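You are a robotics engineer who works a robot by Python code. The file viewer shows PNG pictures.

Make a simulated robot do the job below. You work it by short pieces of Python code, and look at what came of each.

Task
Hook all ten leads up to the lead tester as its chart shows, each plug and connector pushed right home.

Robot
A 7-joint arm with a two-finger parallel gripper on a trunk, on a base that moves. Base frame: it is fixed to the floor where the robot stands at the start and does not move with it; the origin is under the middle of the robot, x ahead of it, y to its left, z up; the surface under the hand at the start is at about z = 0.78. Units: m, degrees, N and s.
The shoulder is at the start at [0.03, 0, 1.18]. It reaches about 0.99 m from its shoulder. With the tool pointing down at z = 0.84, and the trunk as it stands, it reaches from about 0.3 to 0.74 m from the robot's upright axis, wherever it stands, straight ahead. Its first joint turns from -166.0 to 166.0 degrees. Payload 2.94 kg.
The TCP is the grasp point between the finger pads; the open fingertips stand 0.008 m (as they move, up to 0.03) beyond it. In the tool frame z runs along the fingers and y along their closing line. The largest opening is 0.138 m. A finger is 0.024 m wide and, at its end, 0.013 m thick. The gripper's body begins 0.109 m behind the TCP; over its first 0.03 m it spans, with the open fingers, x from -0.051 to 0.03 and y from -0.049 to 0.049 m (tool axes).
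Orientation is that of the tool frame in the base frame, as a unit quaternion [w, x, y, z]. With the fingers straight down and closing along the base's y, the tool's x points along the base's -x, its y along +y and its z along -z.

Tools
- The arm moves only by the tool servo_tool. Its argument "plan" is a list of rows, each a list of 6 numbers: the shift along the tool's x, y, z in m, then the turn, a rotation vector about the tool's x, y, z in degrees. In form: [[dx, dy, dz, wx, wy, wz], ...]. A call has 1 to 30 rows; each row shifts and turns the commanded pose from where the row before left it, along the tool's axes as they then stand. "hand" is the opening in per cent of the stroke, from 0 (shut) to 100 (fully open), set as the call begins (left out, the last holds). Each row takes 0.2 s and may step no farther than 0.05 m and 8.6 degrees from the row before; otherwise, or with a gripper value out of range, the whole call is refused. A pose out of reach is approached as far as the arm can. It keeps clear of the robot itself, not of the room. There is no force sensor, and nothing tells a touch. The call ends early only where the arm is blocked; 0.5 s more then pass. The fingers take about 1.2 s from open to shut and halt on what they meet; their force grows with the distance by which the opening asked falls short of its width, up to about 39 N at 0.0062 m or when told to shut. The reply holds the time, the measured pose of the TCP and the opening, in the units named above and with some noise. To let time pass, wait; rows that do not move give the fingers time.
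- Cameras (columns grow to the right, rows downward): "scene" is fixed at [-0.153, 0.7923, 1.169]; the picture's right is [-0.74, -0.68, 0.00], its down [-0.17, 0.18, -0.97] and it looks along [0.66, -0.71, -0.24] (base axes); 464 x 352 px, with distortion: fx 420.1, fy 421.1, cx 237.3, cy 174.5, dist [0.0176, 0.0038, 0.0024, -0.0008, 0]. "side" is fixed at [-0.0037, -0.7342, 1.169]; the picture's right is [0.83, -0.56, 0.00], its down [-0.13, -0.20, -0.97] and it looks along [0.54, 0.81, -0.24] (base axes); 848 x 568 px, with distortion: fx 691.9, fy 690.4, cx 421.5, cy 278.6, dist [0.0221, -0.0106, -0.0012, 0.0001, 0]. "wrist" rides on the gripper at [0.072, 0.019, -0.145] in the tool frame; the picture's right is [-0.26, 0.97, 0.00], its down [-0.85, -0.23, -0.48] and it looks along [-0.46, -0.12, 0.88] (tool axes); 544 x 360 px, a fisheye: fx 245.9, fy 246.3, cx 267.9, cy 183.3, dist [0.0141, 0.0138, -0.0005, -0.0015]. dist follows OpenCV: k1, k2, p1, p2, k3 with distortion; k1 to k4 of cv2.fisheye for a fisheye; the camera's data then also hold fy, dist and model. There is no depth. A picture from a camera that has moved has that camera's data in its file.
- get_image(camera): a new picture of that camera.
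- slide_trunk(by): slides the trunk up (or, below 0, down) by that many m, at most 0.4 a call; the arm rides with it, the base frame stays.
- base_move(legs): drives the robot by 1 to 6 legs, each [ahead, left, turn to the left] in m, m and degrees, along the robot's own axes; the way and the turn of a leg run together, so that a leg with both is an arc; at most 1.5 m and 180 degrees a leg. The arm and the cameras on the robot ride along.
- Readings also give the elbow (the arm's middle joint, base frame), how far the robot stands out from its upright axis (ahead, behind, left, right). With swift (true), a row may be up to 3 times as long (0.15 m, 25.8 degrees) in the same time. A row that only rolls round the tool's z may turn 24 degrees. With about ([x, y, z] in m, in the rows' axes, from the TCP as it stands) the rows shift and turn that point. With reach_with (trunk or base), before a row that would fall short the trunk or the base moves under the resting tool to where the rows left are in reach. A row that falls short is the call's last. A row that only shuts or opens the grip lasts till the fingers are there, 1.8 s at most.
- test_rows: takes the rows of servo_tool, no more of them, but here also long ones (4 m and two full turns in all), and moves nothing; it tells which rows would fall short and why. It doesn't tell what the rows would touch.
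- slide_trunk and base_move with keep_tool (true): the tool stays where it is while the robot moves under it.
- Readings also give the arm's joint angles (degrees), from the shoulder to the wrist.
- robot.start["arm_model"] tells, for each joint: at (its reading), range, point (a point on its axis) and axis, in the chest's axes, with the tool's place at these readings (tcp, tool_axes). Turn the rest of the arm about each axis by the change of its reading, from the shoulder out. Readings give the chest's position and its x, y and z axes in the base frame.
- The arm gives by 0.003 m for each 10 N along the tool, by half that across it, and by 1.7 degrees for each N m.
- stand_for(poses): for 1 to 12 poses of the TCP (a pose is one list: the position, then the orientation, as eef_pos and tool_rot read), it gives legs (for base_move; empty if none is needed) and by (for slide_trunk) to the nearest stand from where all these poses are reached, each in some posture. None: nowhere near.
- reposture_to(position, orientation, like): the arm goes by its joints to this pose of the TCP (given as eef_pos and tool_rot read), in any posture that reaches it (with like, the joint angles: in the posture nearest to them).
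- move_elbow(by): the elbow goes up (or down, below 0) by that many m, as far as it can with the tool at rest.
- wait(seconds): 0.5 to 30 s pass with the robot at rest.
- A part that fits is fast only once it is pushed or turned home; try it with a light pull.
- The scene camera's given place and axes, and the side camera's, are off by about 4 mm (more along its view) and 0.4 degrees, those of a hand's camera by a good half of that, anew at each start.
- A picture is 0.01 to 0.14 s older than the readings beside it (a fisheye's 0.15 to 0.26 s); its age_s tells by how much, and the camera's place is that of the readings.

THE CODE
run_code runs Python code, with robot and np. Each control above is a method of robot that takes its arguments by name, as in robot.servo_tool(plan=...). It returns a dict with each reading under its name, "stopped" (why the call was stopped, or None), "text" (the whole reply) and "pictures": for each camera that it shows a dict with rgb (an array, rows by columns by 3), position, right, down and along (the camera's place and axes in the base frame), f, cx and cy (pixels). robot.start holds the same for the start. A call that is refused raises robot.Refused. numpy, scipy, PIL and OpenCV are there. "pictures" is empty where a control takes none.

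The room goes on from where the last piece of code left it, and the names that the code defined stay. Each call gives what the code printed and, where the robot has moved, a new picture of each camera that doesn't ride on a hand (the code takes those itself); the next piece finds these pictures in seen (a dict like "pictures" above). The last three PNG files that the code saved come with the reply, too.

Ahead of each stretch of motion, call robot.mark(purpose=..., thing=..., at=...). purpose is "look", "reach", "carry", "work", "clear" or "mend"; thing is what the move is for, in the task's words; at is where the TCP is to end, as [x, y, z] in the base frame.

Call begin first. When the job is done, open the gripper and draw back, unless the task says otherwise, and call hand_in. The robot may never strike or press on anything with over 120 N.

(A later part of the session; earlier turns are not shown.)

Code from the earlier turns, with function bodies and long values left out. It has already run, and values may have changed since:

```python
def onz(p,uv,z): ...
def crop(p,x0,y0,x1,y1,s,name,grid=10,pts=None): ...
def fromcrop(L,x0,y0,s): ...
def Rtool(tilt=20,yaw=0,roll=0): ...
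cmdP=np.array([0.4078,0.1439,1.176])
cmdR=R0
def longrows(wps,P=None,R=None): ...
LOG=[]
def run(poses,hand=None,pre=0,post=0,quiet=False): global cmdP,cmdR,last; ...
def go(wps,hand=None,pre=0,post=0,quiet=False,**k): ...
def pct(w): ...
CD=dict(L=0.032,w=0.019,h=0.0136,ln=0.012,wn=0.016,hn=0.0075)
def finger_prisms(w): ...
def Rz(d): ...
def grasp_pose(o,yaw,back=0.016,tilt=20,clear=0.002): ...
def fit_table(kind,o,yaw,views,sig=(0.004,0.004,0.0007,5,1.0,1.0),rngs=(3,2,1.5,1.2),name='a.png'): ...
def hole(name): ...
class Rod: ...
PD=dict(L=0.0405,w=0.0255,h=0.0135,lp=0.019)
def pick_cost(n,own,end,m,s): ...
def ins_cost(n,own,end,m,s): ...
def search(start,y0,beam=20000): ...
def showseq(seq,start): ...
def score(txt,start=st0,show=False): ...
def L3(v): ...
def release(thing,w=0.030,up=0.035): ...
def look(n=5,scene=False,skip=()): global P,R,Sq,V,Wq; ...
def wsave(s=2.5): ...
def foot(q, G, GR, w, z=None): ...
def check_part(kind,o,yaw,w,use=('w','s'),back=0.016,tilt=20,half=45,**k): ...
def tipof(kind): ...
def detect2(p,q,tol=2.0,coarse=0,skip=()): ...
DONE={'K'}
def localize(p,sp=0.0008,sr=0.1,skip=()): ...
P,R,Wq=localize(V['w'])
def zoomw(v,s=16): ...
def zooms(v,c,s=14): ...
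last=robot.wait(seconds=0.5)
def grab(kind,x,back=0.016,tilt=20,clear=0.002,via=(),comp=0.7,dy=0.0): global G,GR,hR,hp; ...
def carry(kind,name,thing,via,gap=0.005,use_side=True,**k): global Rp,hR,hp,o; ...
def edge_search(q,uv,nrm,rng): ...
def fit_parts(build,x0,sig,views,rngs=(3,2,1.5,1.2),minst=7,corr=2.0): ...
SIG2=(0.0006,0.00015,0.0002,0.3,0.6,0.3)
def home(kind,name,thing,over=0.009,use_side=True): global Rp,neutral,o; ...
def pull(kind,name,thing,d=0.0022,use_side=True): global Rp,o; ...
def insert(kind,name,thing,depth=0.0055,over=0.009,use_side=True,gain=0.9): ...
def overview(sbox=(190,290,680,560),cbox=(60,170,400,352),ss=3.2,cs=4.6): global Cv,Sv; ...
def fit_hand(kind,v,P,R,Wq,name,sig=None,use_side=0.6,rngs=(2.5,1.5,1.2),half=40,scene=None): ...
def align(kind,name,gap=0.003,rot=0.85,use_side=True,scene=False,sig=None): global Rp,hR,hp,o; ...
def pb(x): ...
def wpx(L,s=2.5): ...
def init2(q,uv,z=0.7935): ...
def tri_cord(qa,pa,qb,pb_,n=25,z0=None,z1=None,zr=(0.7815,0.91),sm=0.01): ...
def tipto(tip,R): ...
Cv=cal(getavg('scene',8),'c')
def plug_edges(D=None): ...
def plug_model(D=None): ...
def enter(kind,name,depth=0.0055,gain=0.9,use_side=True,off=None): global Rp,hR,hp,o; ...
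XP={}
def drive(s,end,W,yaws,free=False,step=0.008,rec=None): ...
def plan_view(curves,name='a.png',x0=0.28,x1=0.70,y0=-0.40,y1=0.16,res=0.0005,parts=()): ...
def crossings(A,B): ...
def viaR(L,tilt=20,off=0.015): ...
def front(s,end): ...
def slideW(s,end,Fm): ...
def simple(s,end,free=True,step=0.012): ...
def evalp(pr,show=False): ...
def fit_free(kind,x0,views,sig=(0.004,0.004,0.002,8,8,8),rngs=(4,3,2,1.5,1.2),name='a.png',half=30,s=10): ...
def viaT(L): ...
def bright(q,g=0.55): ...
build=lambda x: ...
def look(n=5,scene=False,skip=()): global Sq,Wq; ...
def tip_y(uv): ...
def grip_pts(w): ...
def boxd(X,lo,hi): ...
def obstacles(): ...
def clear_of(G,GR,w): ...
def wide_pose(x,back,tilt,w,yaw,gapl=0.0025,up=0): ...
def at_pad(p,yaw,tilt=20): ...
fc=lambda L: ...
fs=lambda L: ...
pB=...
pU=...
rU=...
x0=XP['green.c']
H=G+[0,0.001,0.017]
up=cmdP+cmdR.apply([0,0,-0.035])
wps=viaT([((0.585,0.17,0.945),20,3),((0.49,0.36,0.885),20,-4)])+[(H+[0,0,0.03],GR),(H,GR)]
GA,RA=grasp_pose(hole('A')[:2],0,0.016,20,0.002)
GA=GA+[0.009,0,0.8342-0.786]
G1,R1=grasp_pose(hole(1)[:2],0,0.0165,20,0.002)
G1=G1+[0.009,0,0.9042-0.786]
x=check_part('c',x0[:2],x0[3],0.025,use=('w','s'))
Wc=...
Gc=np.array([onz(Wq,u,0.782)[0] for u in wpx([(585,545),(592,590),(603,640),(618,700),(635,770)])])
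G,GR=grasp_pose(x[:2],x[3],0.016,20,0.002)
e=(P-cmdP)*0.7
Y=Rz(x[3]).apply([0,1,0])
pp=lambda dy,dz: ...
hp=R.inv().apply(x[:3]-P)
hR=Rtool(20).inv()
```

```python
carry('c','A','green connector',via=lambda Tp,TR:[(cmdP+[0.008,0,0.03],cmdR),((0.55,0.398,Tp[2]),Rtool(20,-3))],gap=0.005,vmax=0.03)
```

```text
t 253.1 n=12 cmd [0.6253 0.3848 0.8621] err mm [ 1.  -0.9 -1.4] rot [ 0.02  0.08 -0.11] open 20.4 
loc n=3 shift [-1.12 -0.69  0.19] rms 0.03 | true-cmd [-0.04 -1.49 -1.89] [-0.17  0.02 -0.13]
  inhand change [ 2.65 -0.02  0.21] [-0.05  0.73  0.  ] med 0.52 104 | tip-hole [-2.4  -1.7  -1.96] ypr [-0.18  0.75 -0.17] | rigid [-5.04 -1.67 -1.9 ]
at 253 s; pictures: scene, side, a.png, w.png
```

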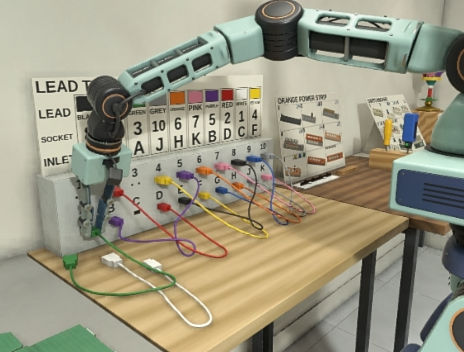

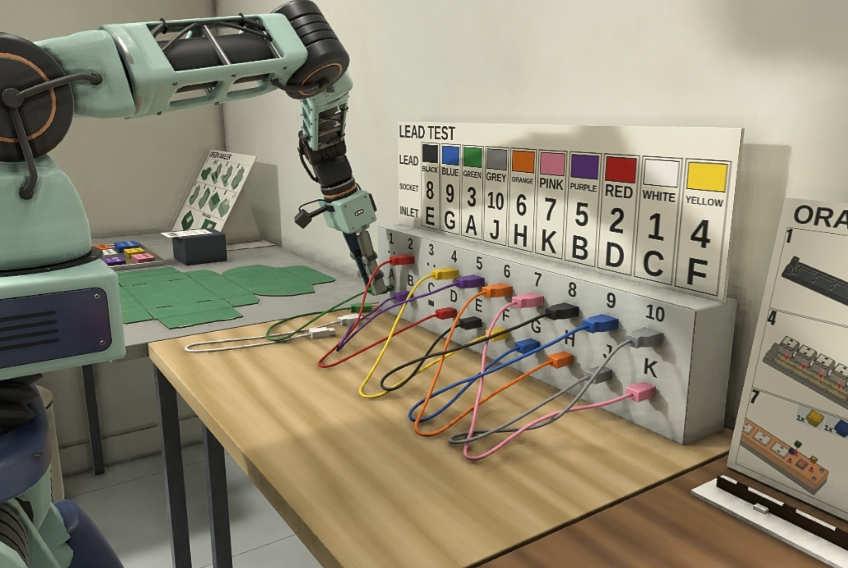

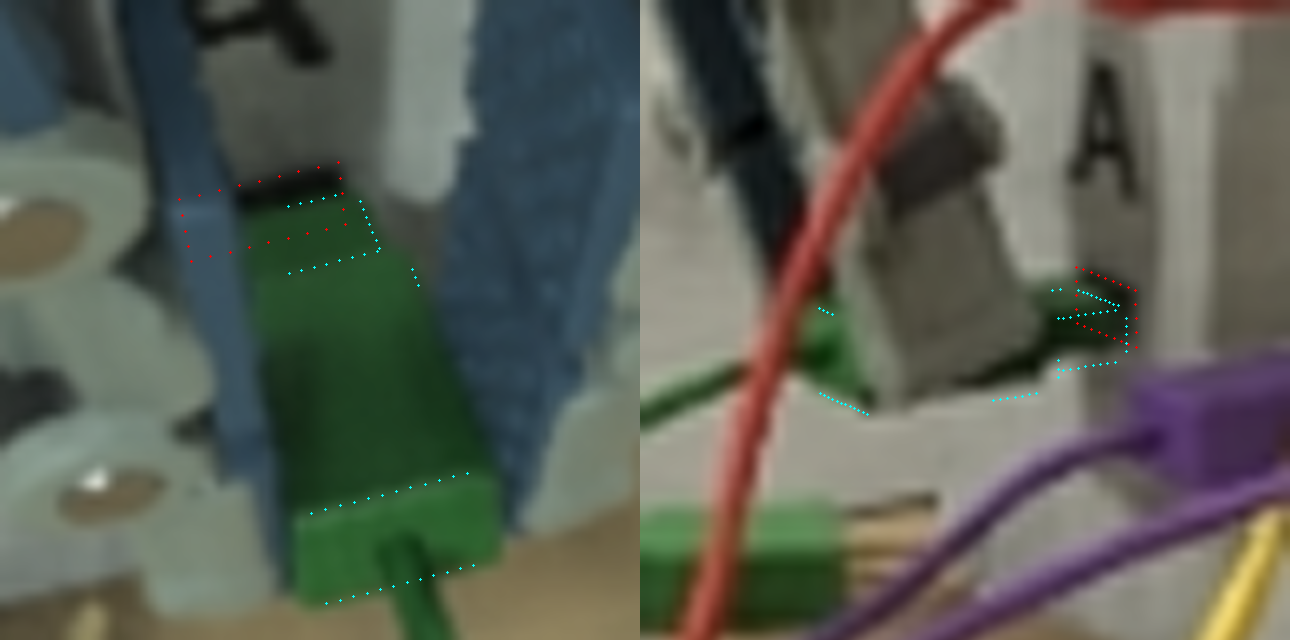

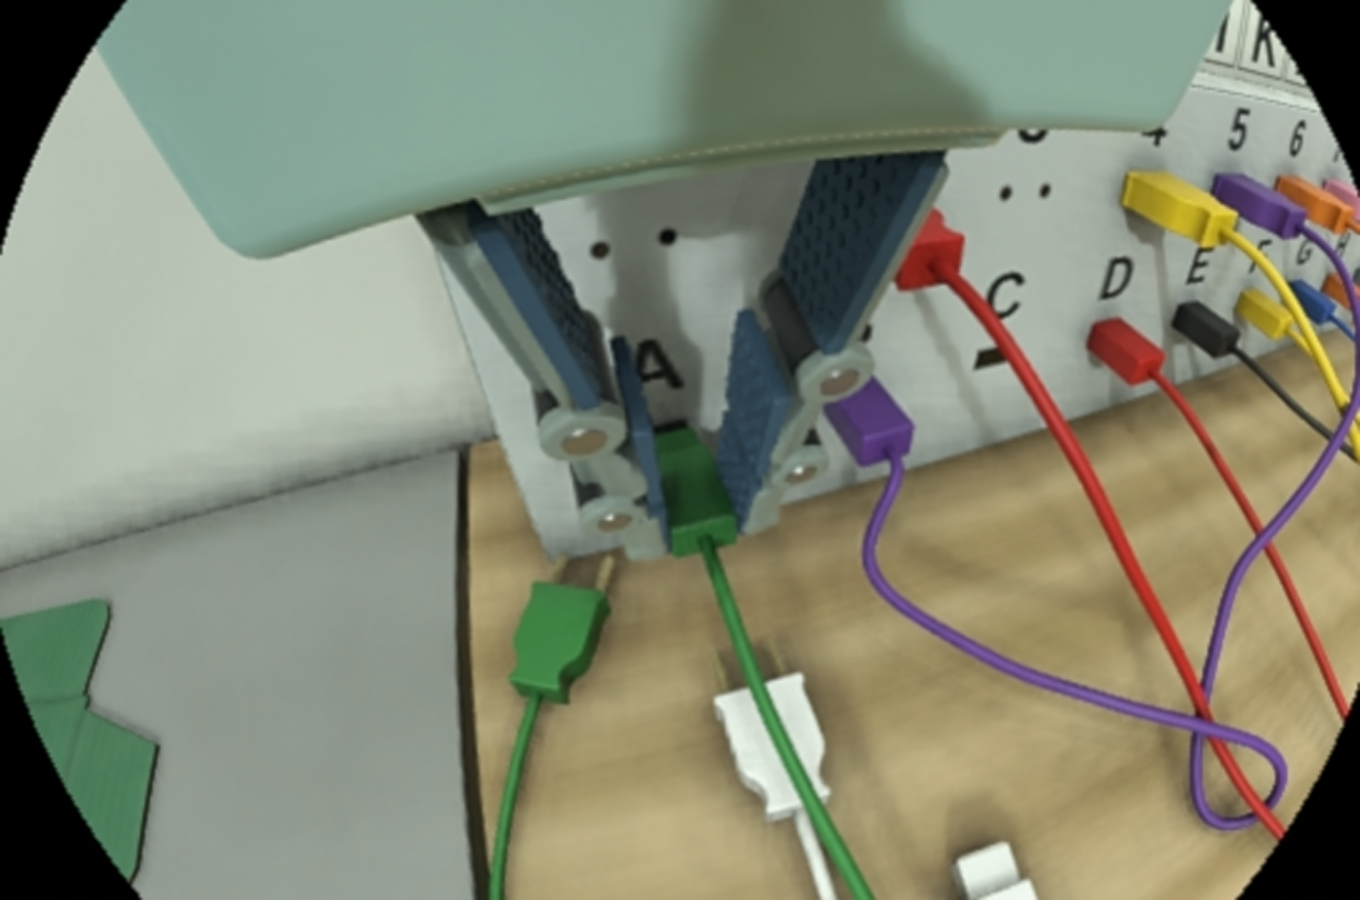

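```python
hp0,hR0=hp.copy(),hR
o,Rp=fit_hand('c',V,P,R,Wq,'A',use_side=True,sig=(0.002,0.0002,0.002,0.5,5,0.5),rngs=(4,3,2,1.5,1.2))
```

```text
  inhand change [ 0.49 -0.02  2.31] [-0.15  1.81  0.04] med 0.19 92 | tip-hole [-4.56 -1.74 -0.24] ypr [-0.28  1.82 -0.13] | rigid [-5.04 -1.67 -1.9 ]
at 253 s; pictures: a.png
```

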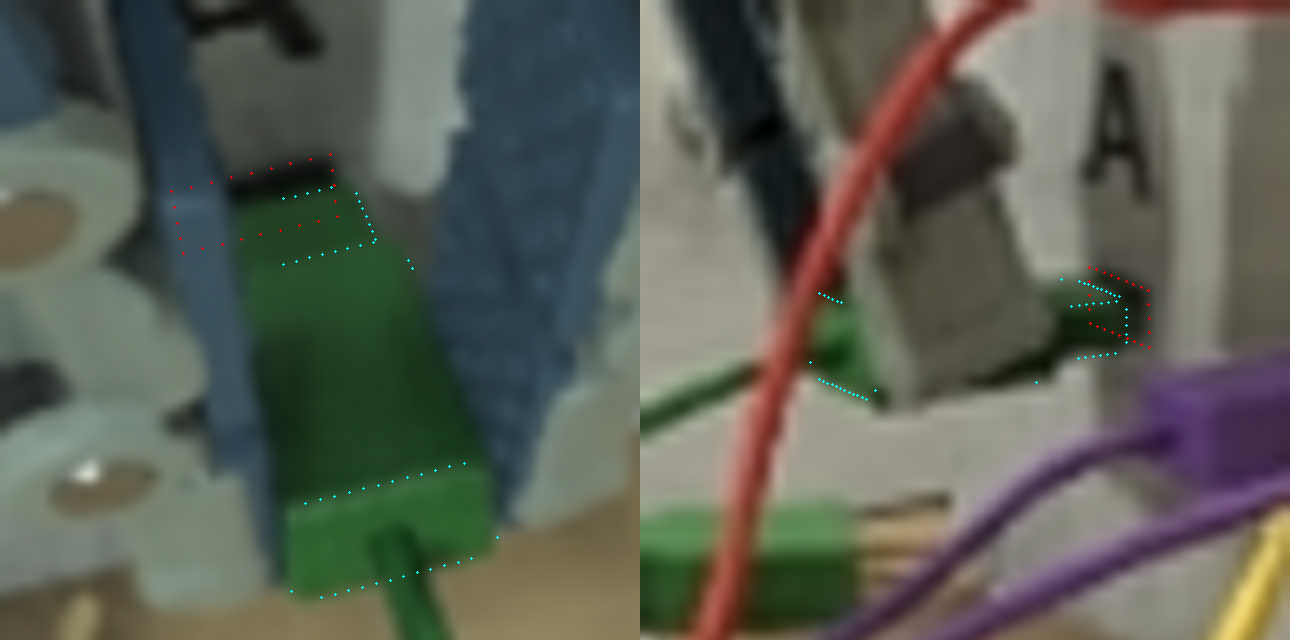

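```python
robot.mark(purpose='work',thing='push the green connector into inlet A',at=[0.6425,0.386,0.862])
align('c','A',gap=0.0028,rot=0.6,use_side=0.8,sig=(0.0007,0.0002,0.0007,0.4,1.5,0.4))
```

```text
t 254.4 n=6 cmd [0.6266 0.3863 0.8614] err mm [-1.6 -0.7 -0.9] rot [-0.12  0.    0.05] open 20.4 
loc n=4 shift [-1.75 -0.17 -0.62] rms 0.18 | true-cmd [-0.82 -0.05 -1.7 ] [-0.28  0.04  0.07]
  inhand change [ 0.13 -0.01 -0.08] [-0.04 -0.03  0.02] med 0.19 94 | tip-hole [-3.47  1.51 -0.1 ] ypr [ 0.05  0.72 -0.15] | rigid [-3.6   1.53 -0.02]
at 254 s; pictures: scene, side, a.png
```

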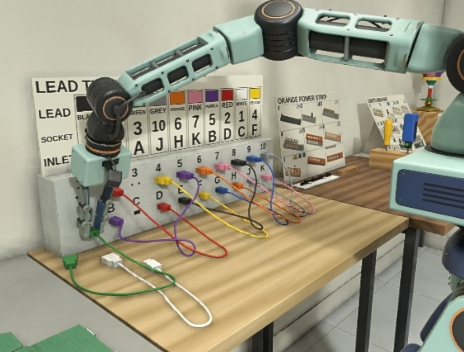

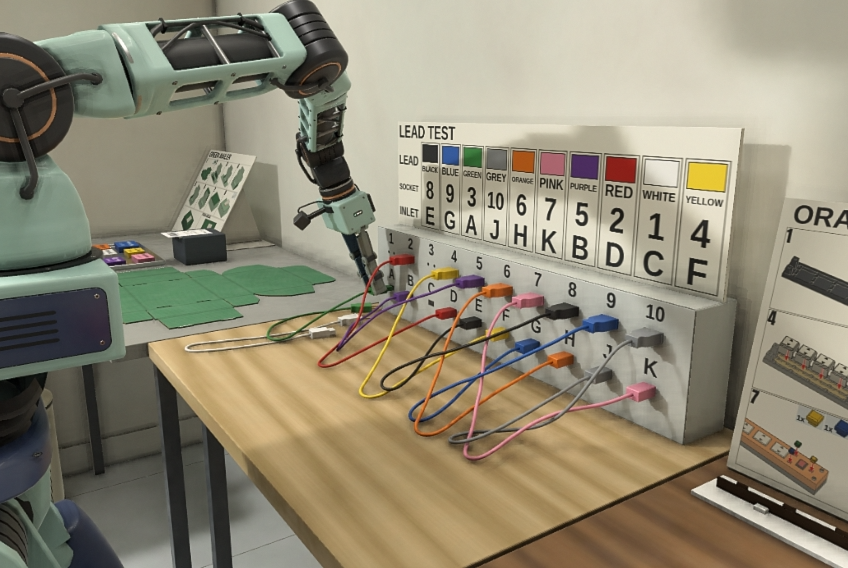

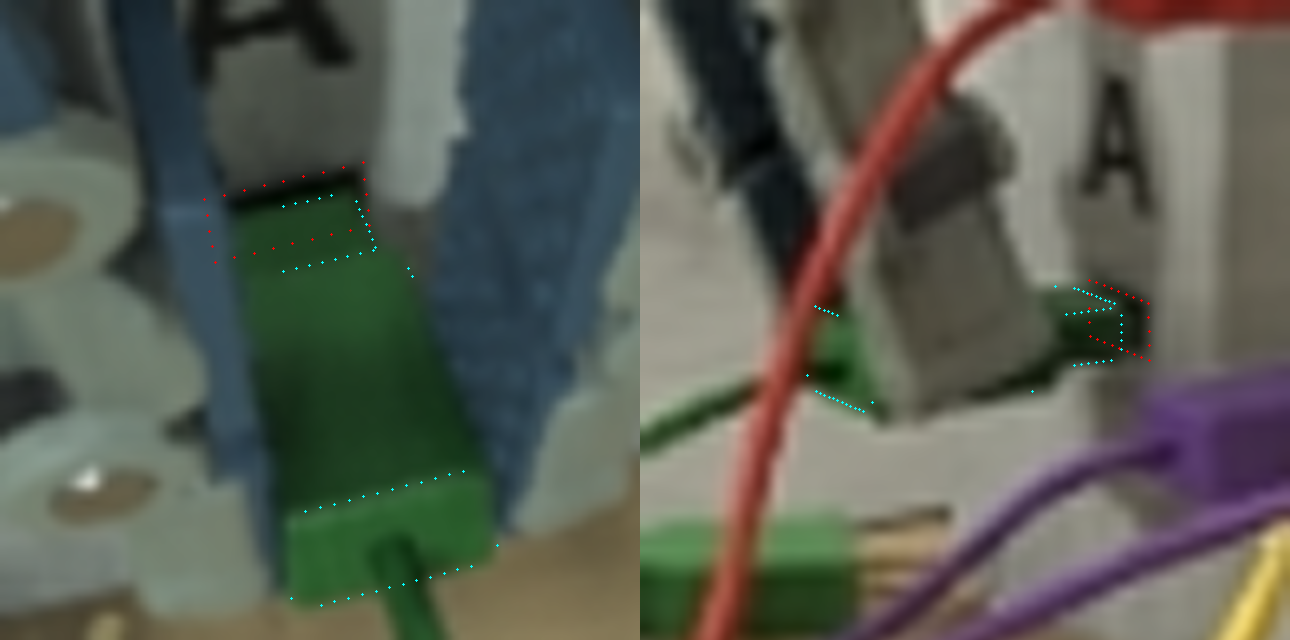

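```python
look(6); o,Rp=fit_hand('c',V,P,R,Wq,'A',use_side=0.8,sig=(0.0007,0.0002,0.0007,0.4,1.5,0.4))
for l in LOG[-30:]: print('%.1f'%l[0],np.round(l[1],4),np.round((l[3]-l[1])*1000,1))
```

```text
loc n=4 shift [-1.76 -0.17 -0.61] rms 0.18 | true-cmd [-0.83 -0.05 -1.69] [-0.28  0.04  0.07]
  inhand change [ 0.09 -0.02 -0.08] [-0.05 -0.03  0.02] med 0.20 93 | tip-hole [-3.51  1.5  -0.09] ypr [ 0.04  0.72 -0.15] | rigid [-3.6   1.54 -0.02]
201.3 [ 0.6539 -0.0908  0.9315] [-8.4 -0.3  1.7]
202.6 [ 0.6421 -0.0908  0.9315] [ 2.  -0.4 -1. ]
204.1 [ 0.6302 -0.0908  0.9644] [-0.9  0.2 -0.2]
206.9 [0.4691 0.0051 0.8384] [ 0.2 -2.1 -1.7]
208.0 [0.4783 0.0106 0.8145] [-0.5 -0.  -0.2]
209.0 [0.4783 0.0106 0.8145] [ 0.2 -1.6 -1.4]
212.1 [0.6265 0.1128 0.8616] [-0.5 -0.9 -1.6]
213.4 [0.6198 0.1132 0.8574] [-0.  -0.3 -1.2]
215.1 [0.6306 0.1131 0.8573] [-1.6 -0.8 -0.1]
216.6 [0.6463 0.1131 0.8573] [-8.9 -1.   0.5]
217.9 [0.6355 0.1131 0.8573] [ 2.  -0.4 -2.1]
220.0 [0.6069 0.1132 0.91  ] [ 0.2 -1.2  0.4]
222.7 [0.6156 0.2655 0.8272] [-0.6 -2.  -0. ]
224.8 [0.5982 0.2442 0.8139] [-0.3 -0.2  1.1]
228.1 [0.5986 0.253  0.8321] [ 0.  -0.   0.5]
229.8 [0.6227 0.245  0.8287] [ 0.4 -0.4 -0.1]
231.9 [0.6112 0.2399 0.8152] [-1.1 -0.5 -0.7]
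232.6 [0.6115 0.2401 0.8145] [ 0.5  0.7 -1.7]
233.5 [0.6115 0.2401 0.8145] [ 0.6  0.9 -1.5]
237.4 [0.6077 0.1107 0.9323] [-0.3 -1.8 -0.5]
238.7 [0.6117 0.1117 0.9319] [ 0.4  0.1 -0.2]
240.4 [0.6204 0.1113 0.9322] [ 0.2 -0.8 -2.1]
242.3 [0.6438 0.1113 0.9322] [-8.4 -0.9 -0.3]
243.6 [0.6323 0.1113 0.9322] [ 2.3 -1.2 -0.1]
245.0 [0.6197 0.1098 0.9648] [-0.9 -0.3 -0.7]
248.0 [0.458 0.406 0.831] [ 3.3 -2.2  1.2]
249.8 [0.4576 0.4132 0.8141] [-0.4  0.3 -0.3]
250.6 [0.4576 0.4132 0.8141] [-0.3  0.2 -0.7]
253.1 [0.6253 0.3848 0.8621] [ 1.  -0.9 -1.4]
254.4 [0.6266 0.3863 0.8614] [-1.6 -0.7 -0.9]
at 254 s; pictures: a.png
```

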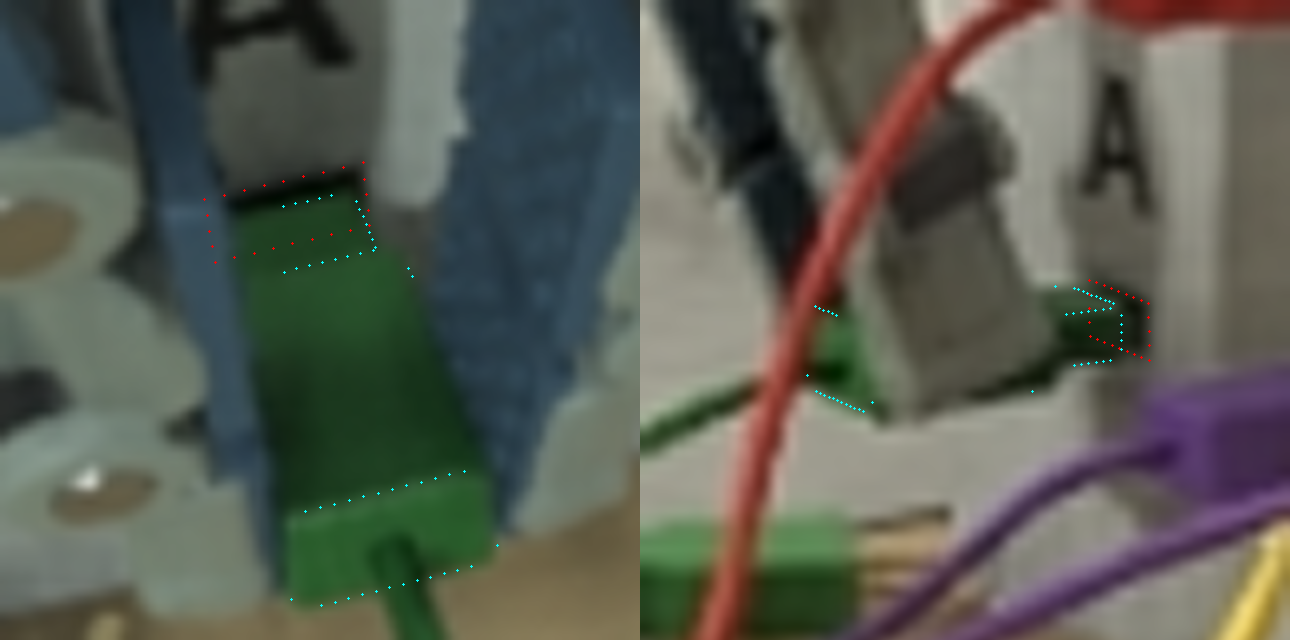

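```python
insert('c','A','green connector',depth=0.0055,over=0.009,gain=0.65)
print(cmdP,DONE)
```

```text
t 256.1 n=8 cmd [0.6356 0.3855 0.8612] err mm [-1.1 -0.7 -0.8] rot [-0.23  0.11  0.03] open 20.1 
loc n=4 shift [-0.39 -0.47 -1.44] rms 0.23 | true-cmd [-1.95 -0.13 -1.48] [-0.33  0.08  0.04]
  inhand change [-0.04 -0.01 -0.01] [-0.02  0.12  0.01] med 0.27 60 | tip-hole [ 4.31  0.48 -0.16] ypr [-0.01  0.87 -0.19] | rigid [ 4.36  0.49 -0.11]
t 257.6 n=7 cmd [0.651  0.3855 0.8612] err mm [-7.5 -0.1 -0.8] rot [-0.59  1.06  0.08] open 20.1 
loc n=4 shift [-1.46  0.58 -0.83] rms 0.03 | true-cmd [-9.41 -0.09 -0.72] [-0.59  1.12 -0.01]
  inhand change [-0.04  0.03 -0.01] [-0.02  0.03 -0.01] med 0.22 52 | tip-hole [11.84  0.41 -0.11] ypr [-0.07  1.84 -0.46] | rigid [11.88  0.38 -0.09]
pressed: gap 0.95
NOT HOME
[0.651  0.3855 0.8612] {'H', 2, 4, 5, 6, 7, 'F', 9, 10, 'B', 8, 'G', 'D', 'E', 'J', 'K'}
at 258 s; pictures: scene, side, a.png
```

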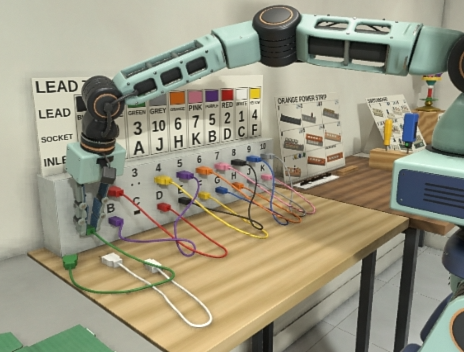

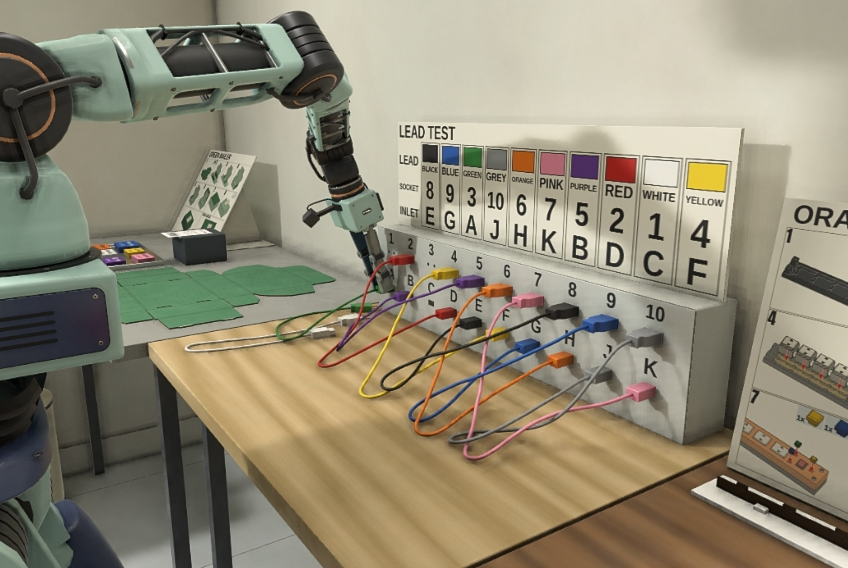

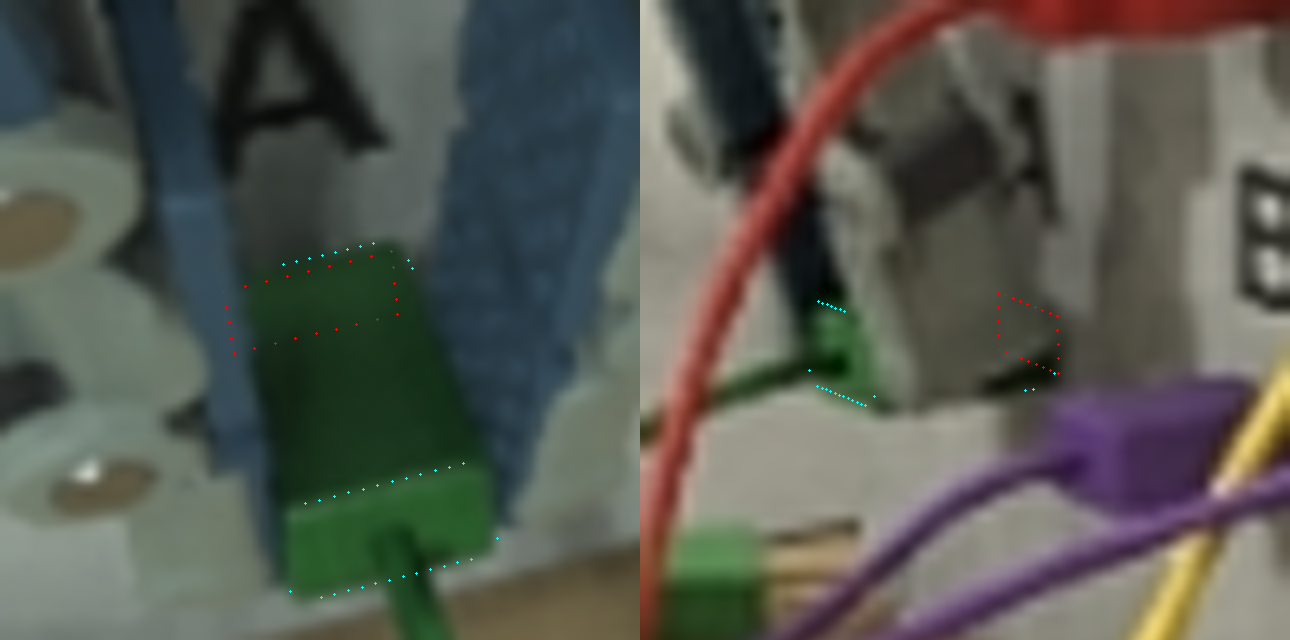

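```python
Pa=P.copy()
run([(cmdP+[0.0025,0,0],cmdR)],post=3)
look(5); o,Rp=fit_hand('c',V,P,R,Wq,'A',use_side=True,sig=SIG2)
print('advance',(P-Pa)*1000,'gap',(hole('A')[0]-o[0])*1000)
g=pull('c','A','green connector'); wsave()
```

```text
t 258.5 n=4 cmd [0.6535 0.3855 0.8612] err mm [-9.9  0.  -0.8] rot [-0.46  1.28 -0.01] open 20.1 
loc n=4 shift [-1.5   0.61 -0.78] rms 0.04 | true-cmd [-11.82   0.01  -0.62] [-0.64  1.25 -0.07]
  inhand change [-0.01  0.03 -0.01] [-0.02  0.02 -0.01] med 0.24 52 | tip-hole [11.9   0.44 -0.1 ] ypr [-0.14  1.95 -0.51] | rigid [11.91  0.41 -0.09]
advance [0.0908 0.0949 0.0975] gap 0.8959540327876381
t 259.8 n=6 cmd [0.6395 0.3855 0.8612] err mm [ 2.1 -0.7 -1.1] rot [-0.1  -0.11 -0.06] open 20.1 
loc n=3 shift [-1.41  0.34 -0.97] rms 0.02 | true-cmd [ 1.67 -0.21 -1.56] [-0.27 -0.24 -0.07]
  inhand change [-0.06  0.03 -0.01] [-0.02  0.06 -0.01] med 0.19 48 | tip-hole [12.    0.39  0.01] ypr [-0.11  0.51 -0.15] | rigid [12.06  0.37  0.04]
pulled: gap 0.80 moved back 0.53
at 260 s; pictures: scene, side, a.png, w.png
```

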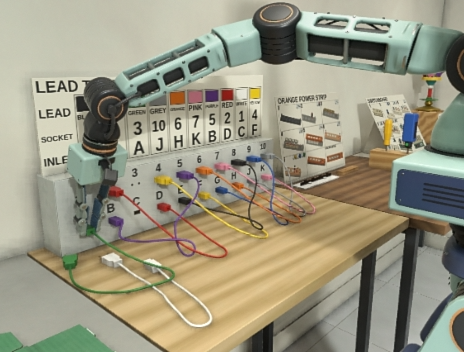

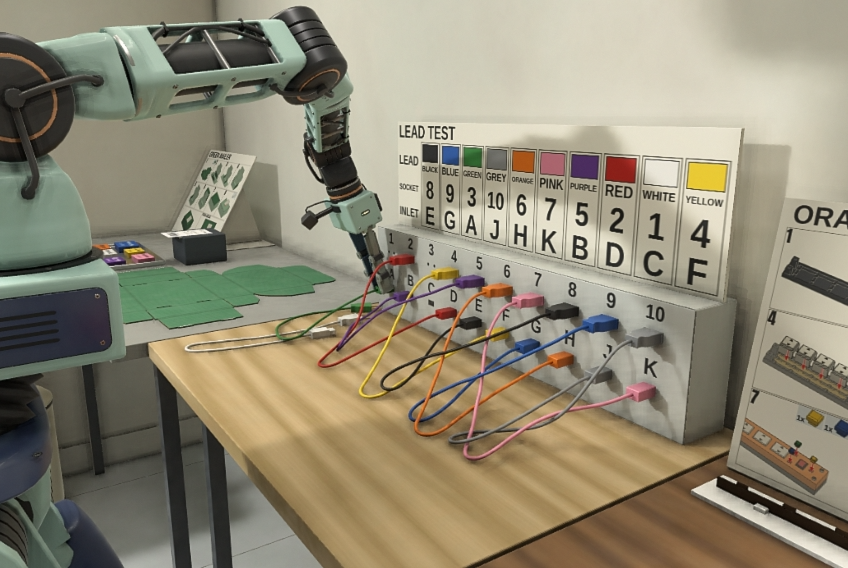

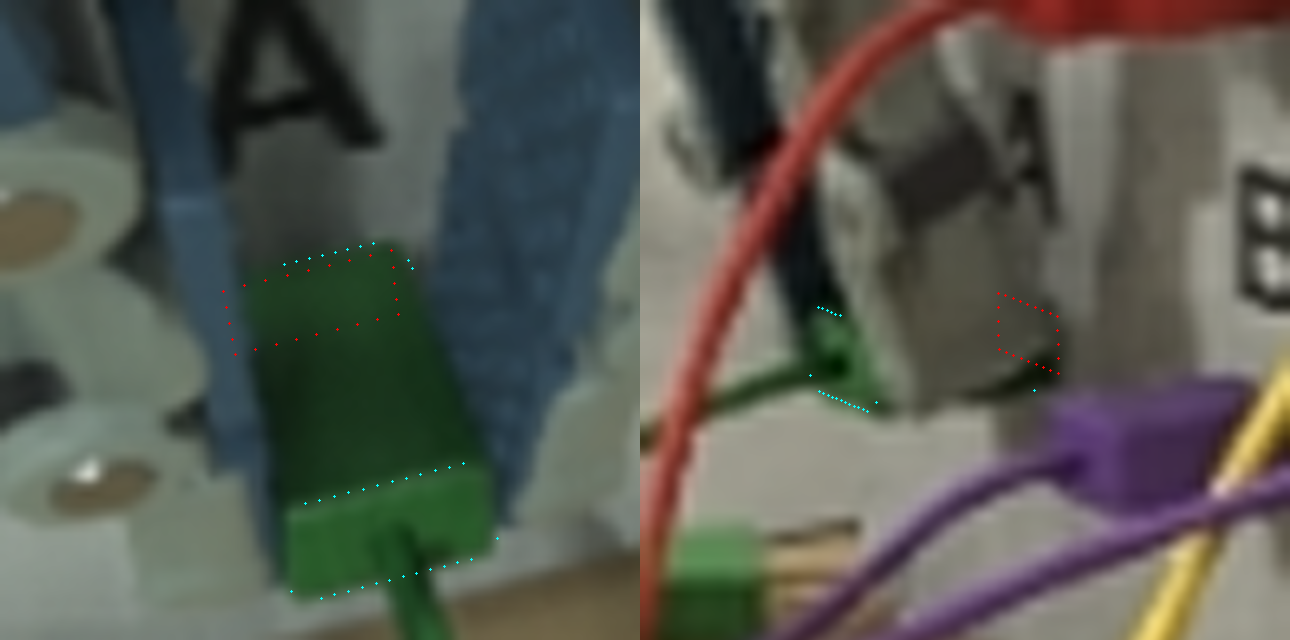

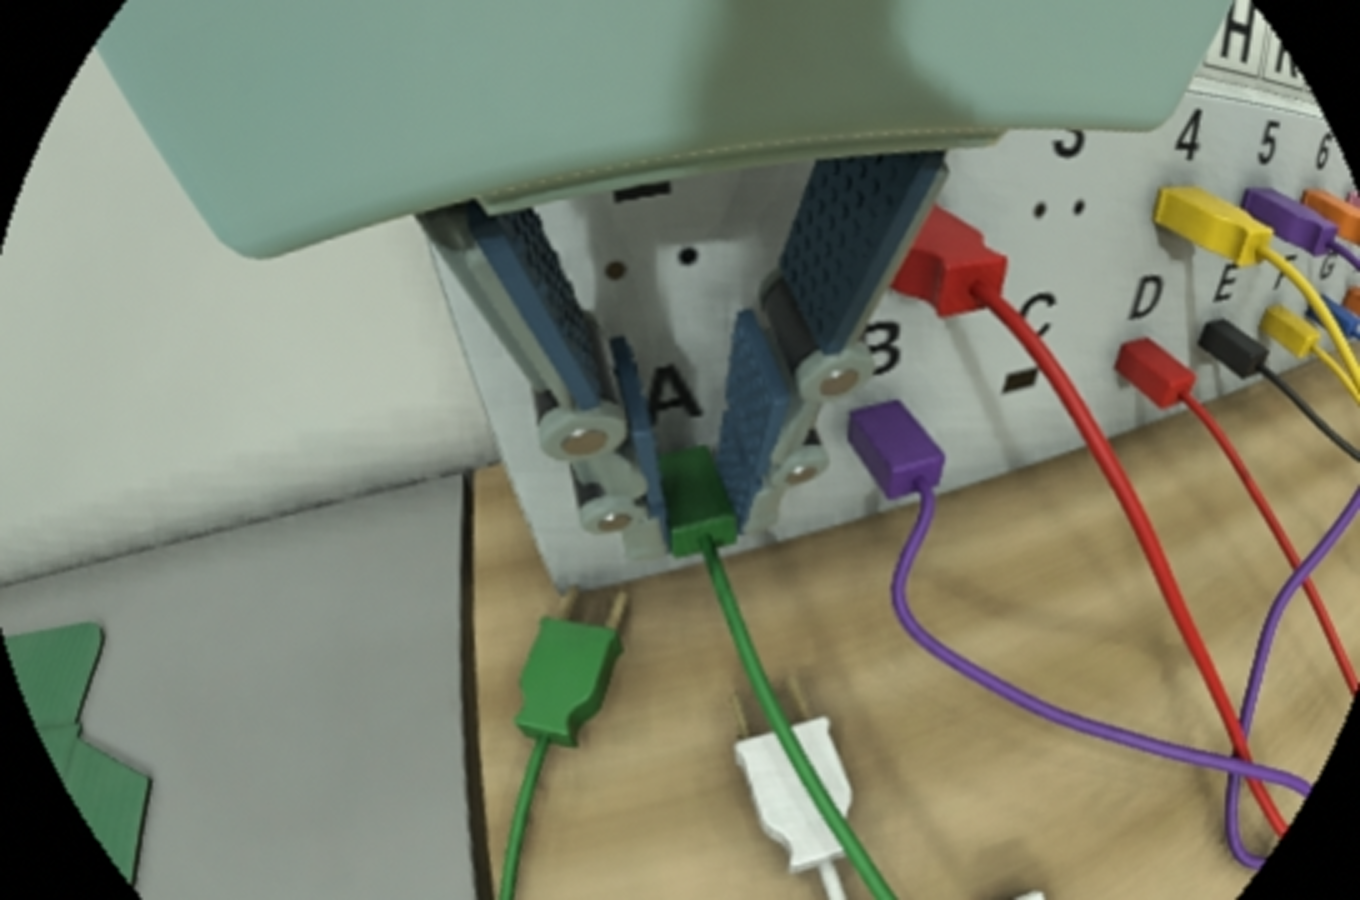

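```python
DONE.add('A')
overview(sbox=(170,245,430,375),cbox=(50,190,230,340),ss=5.8,cs=7)
occ=[(P,R,finger_prisms(last['opening']))]
xw=fit_table('p',XP['white.p'][:2],XP['white.p'][3],[(Wq,occ,1),(Sv,occ,1),(Cv,occ,1)],name='a.png'); XP['white.p']=xw
```

```text
part [0.5925 0.3771 0.7864] yaw,pitch,roll [-1.1 -0.6 -0.7] med 0.20 294
at 260 s; pictures: b.png, c.png, a.png
```

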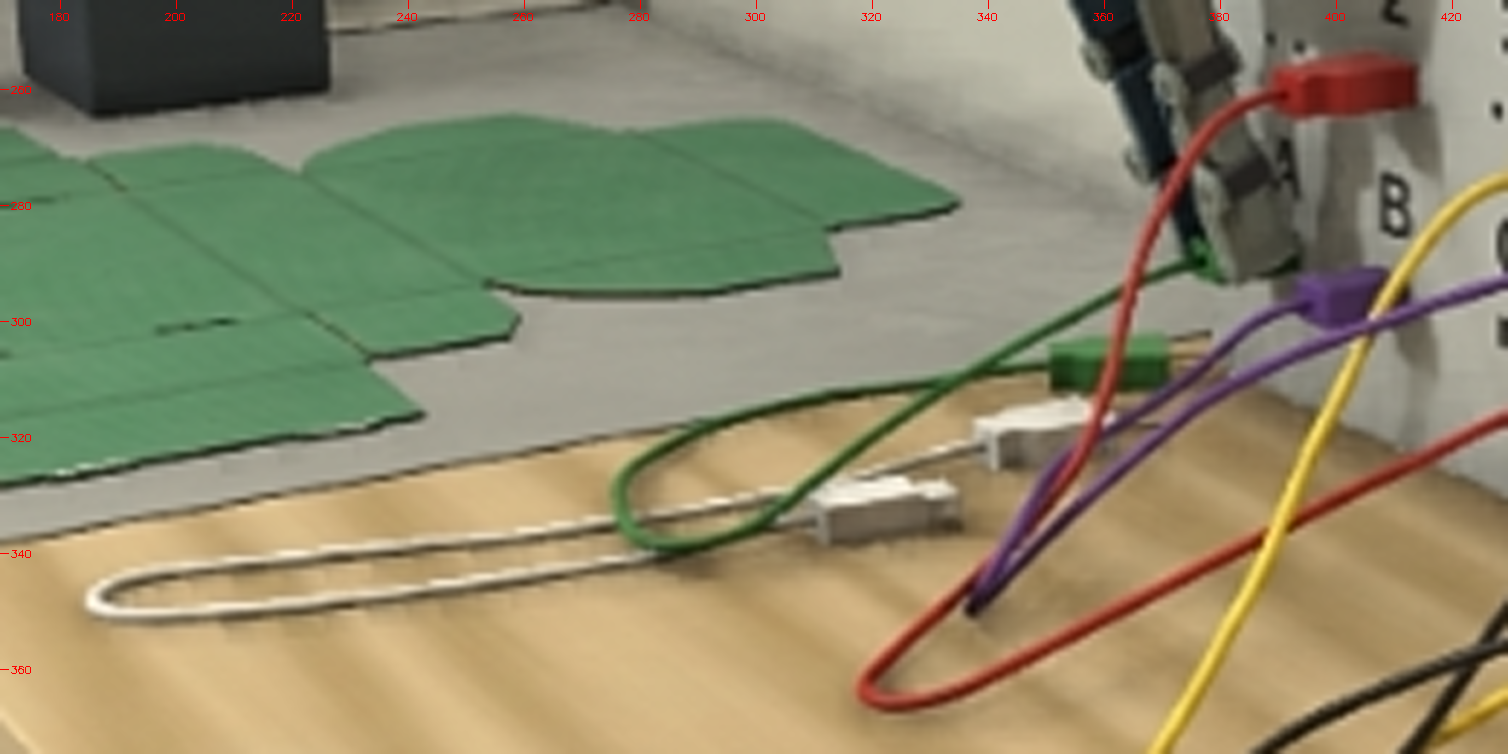

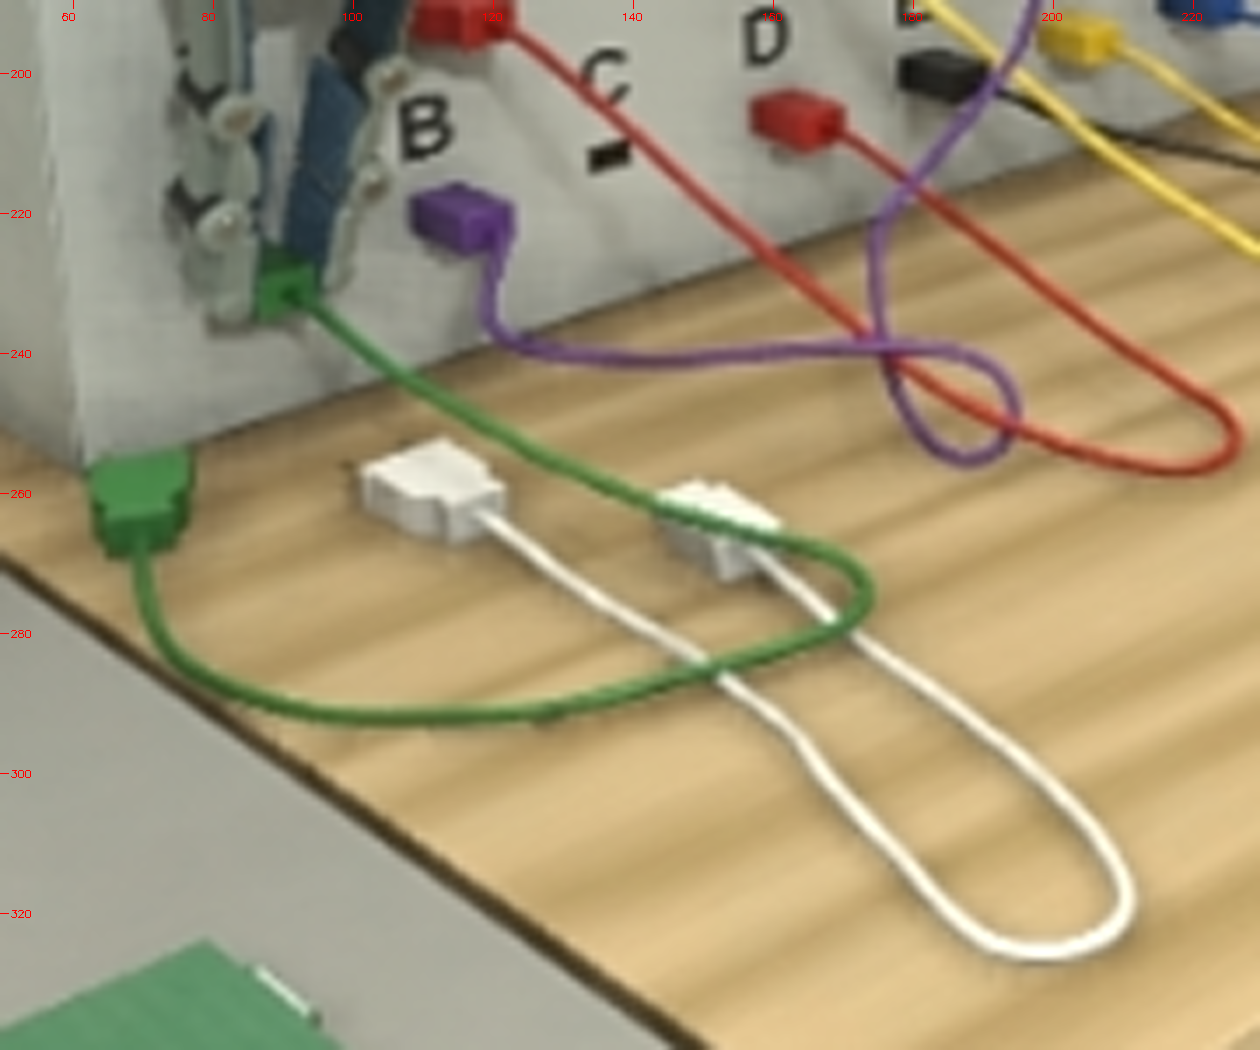

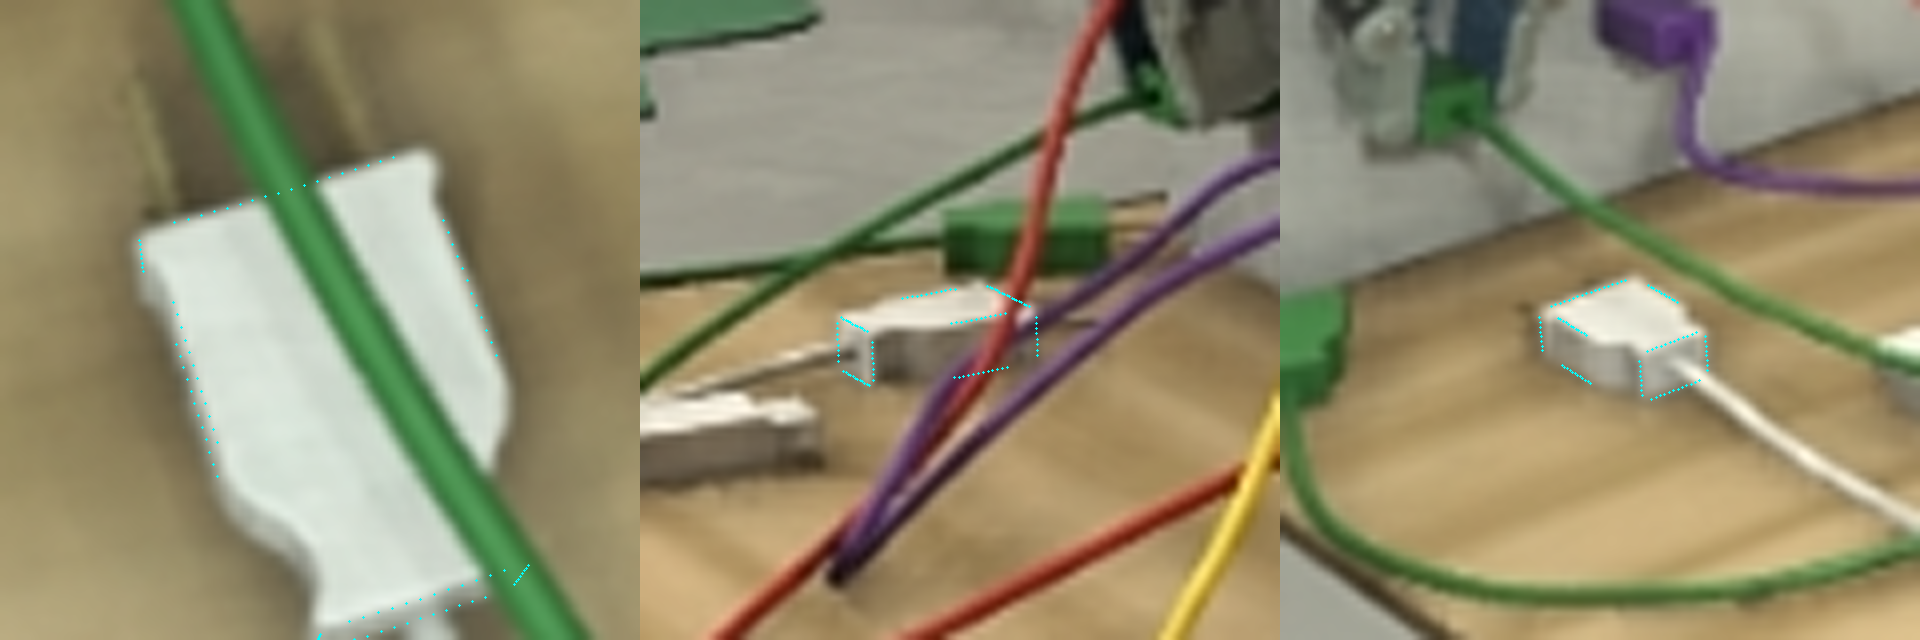

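```python
fc=lambda L:fromcrop(L,50,190,7); fs=lambda L:fromcrop(L,170,245,5.8)
gA=tri_cord(Cv,fc([(295,292),(350,340),(420,392),(500,436),(580,474),(660,507),(750,532),(820,549),(860,575),(866,600)]),Sv,fs([(1205,260),(1150,277),(1080,312),(1000,355),(930,398),(860,448),(800,495),(760,525),(715,543),(670,546),(635,532)]),n=16,z0=0.834)
gB=tri_cord(Cv,fc([(866,600),(840,625),(780,648),(710,670),(630,694),(540,712),(440,718),(340,714),(260,697),(190,667),(152,620),(141,545)]),Sv,fs([(715,543),(670,546),(635,532),(620,500),(630,470),(670,442),(740,415),(830,395),(930,381),(1050,365)]),n=16,z1=0.7865)
print(np.round(gA,3)); print(np.round(gB,3))
o_,yw=init2(Wq,wpx([(582,622),(546,728)]))
xg=fit_table('p',o_,yw,[(Wq,occ,1),(Sv,occ,1),(Cv,occ,1)],name='b.png'); XP['green.p']=xg
xc=fit_table('c',XP['white.c'][:2],XP['white.c'][3],[(Sv,occ,1),(Cv,occ,1)],name='c.png'); XP['white.c']=xc
wC=np.array([onz(Cv,u,0.782)[0] for u in fc([(560,572),(640,626),(720,677),(790,735),(830,788),(890,850),(950,915),(1000,946),(1060,950),(1115,930),(1130,885),(1100,835),(1040,775),(960,712),(880,660),(830,615)])])
parts=[(XP['white.p'][:2],XP['white.p'][3],'p',(150,150,150)),(XP['white.c'][:2],XP['white.c'][3],'c',(150,150,150)),(XP['green.p'][:2],XP['green.p'][3],'p',(0,140,0)),(hole('A')[:2],0,'c',(0,140,0)),(hole('B')[:2],0,'c',(120,0,160))]
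_=plan_view([(gA,(0,140,0)),(gB,(0,140,0)),(wC,(150,150,150)),(pB,(120,0,160)),(pU,(120,0,160)),(rU,(220,0,0))],parts=parts,y0=0.08,y1=0.52,x0=0.26)
```

```text
[[0.635 0.384 0.834]
 [0.615 0.385 0.83 ]
 [0.598 0.384 0.826]
 [0.583 0.383 0.821]
 [0.568 0.38  0.817]
 [0.553 0.376 0.814]
 [0.539 0.373 0.811]
 [0.526 0.368 0.807]
 [0.514 0.363 0.804]
 [0.502 0.358 0.801]
 [0.491 0.352 0.798]
 [0.48  0.346 0.795]
 [0.469 0.34  0.794]
 [0.458 0.333 0.792]
 [0.445 0.329 0.789]
 [0.428 0.336 0.787]]
[[0.428 0.336 0.787]
 [0.425 0.354 0.785]
 [0.426 0.37  0.786]
 [0.431 0.384 0.785]
 [0.436 0.397 0.784]
 [0.441 0.41  0.783]
 [0.448 0.422 0.782]
 [0.456 0.433 0.782]
 [0.466 0.443 0.782]
 [0.477 0.452 0.782]
 [0.49  0.46  0.782]
 [0.506 0.467 0.782]
 [0.525 0.472 0.782]
 [0.549 0.471 0.782]
 [0.579 0.464 0.783]
 [0.605 0.452 0.786]]
part [0.649  0.4304 0.7864] yaw,pitch,roll [-26.5  -0.9   0.4] med 0.16 308
part [0.5062 0.3351 0.7861] yaw,pitch,roll [-7.3 -0.3  0.3] med 0.25 304
at 260 s; pictures: b.png, c.png, a.png
```

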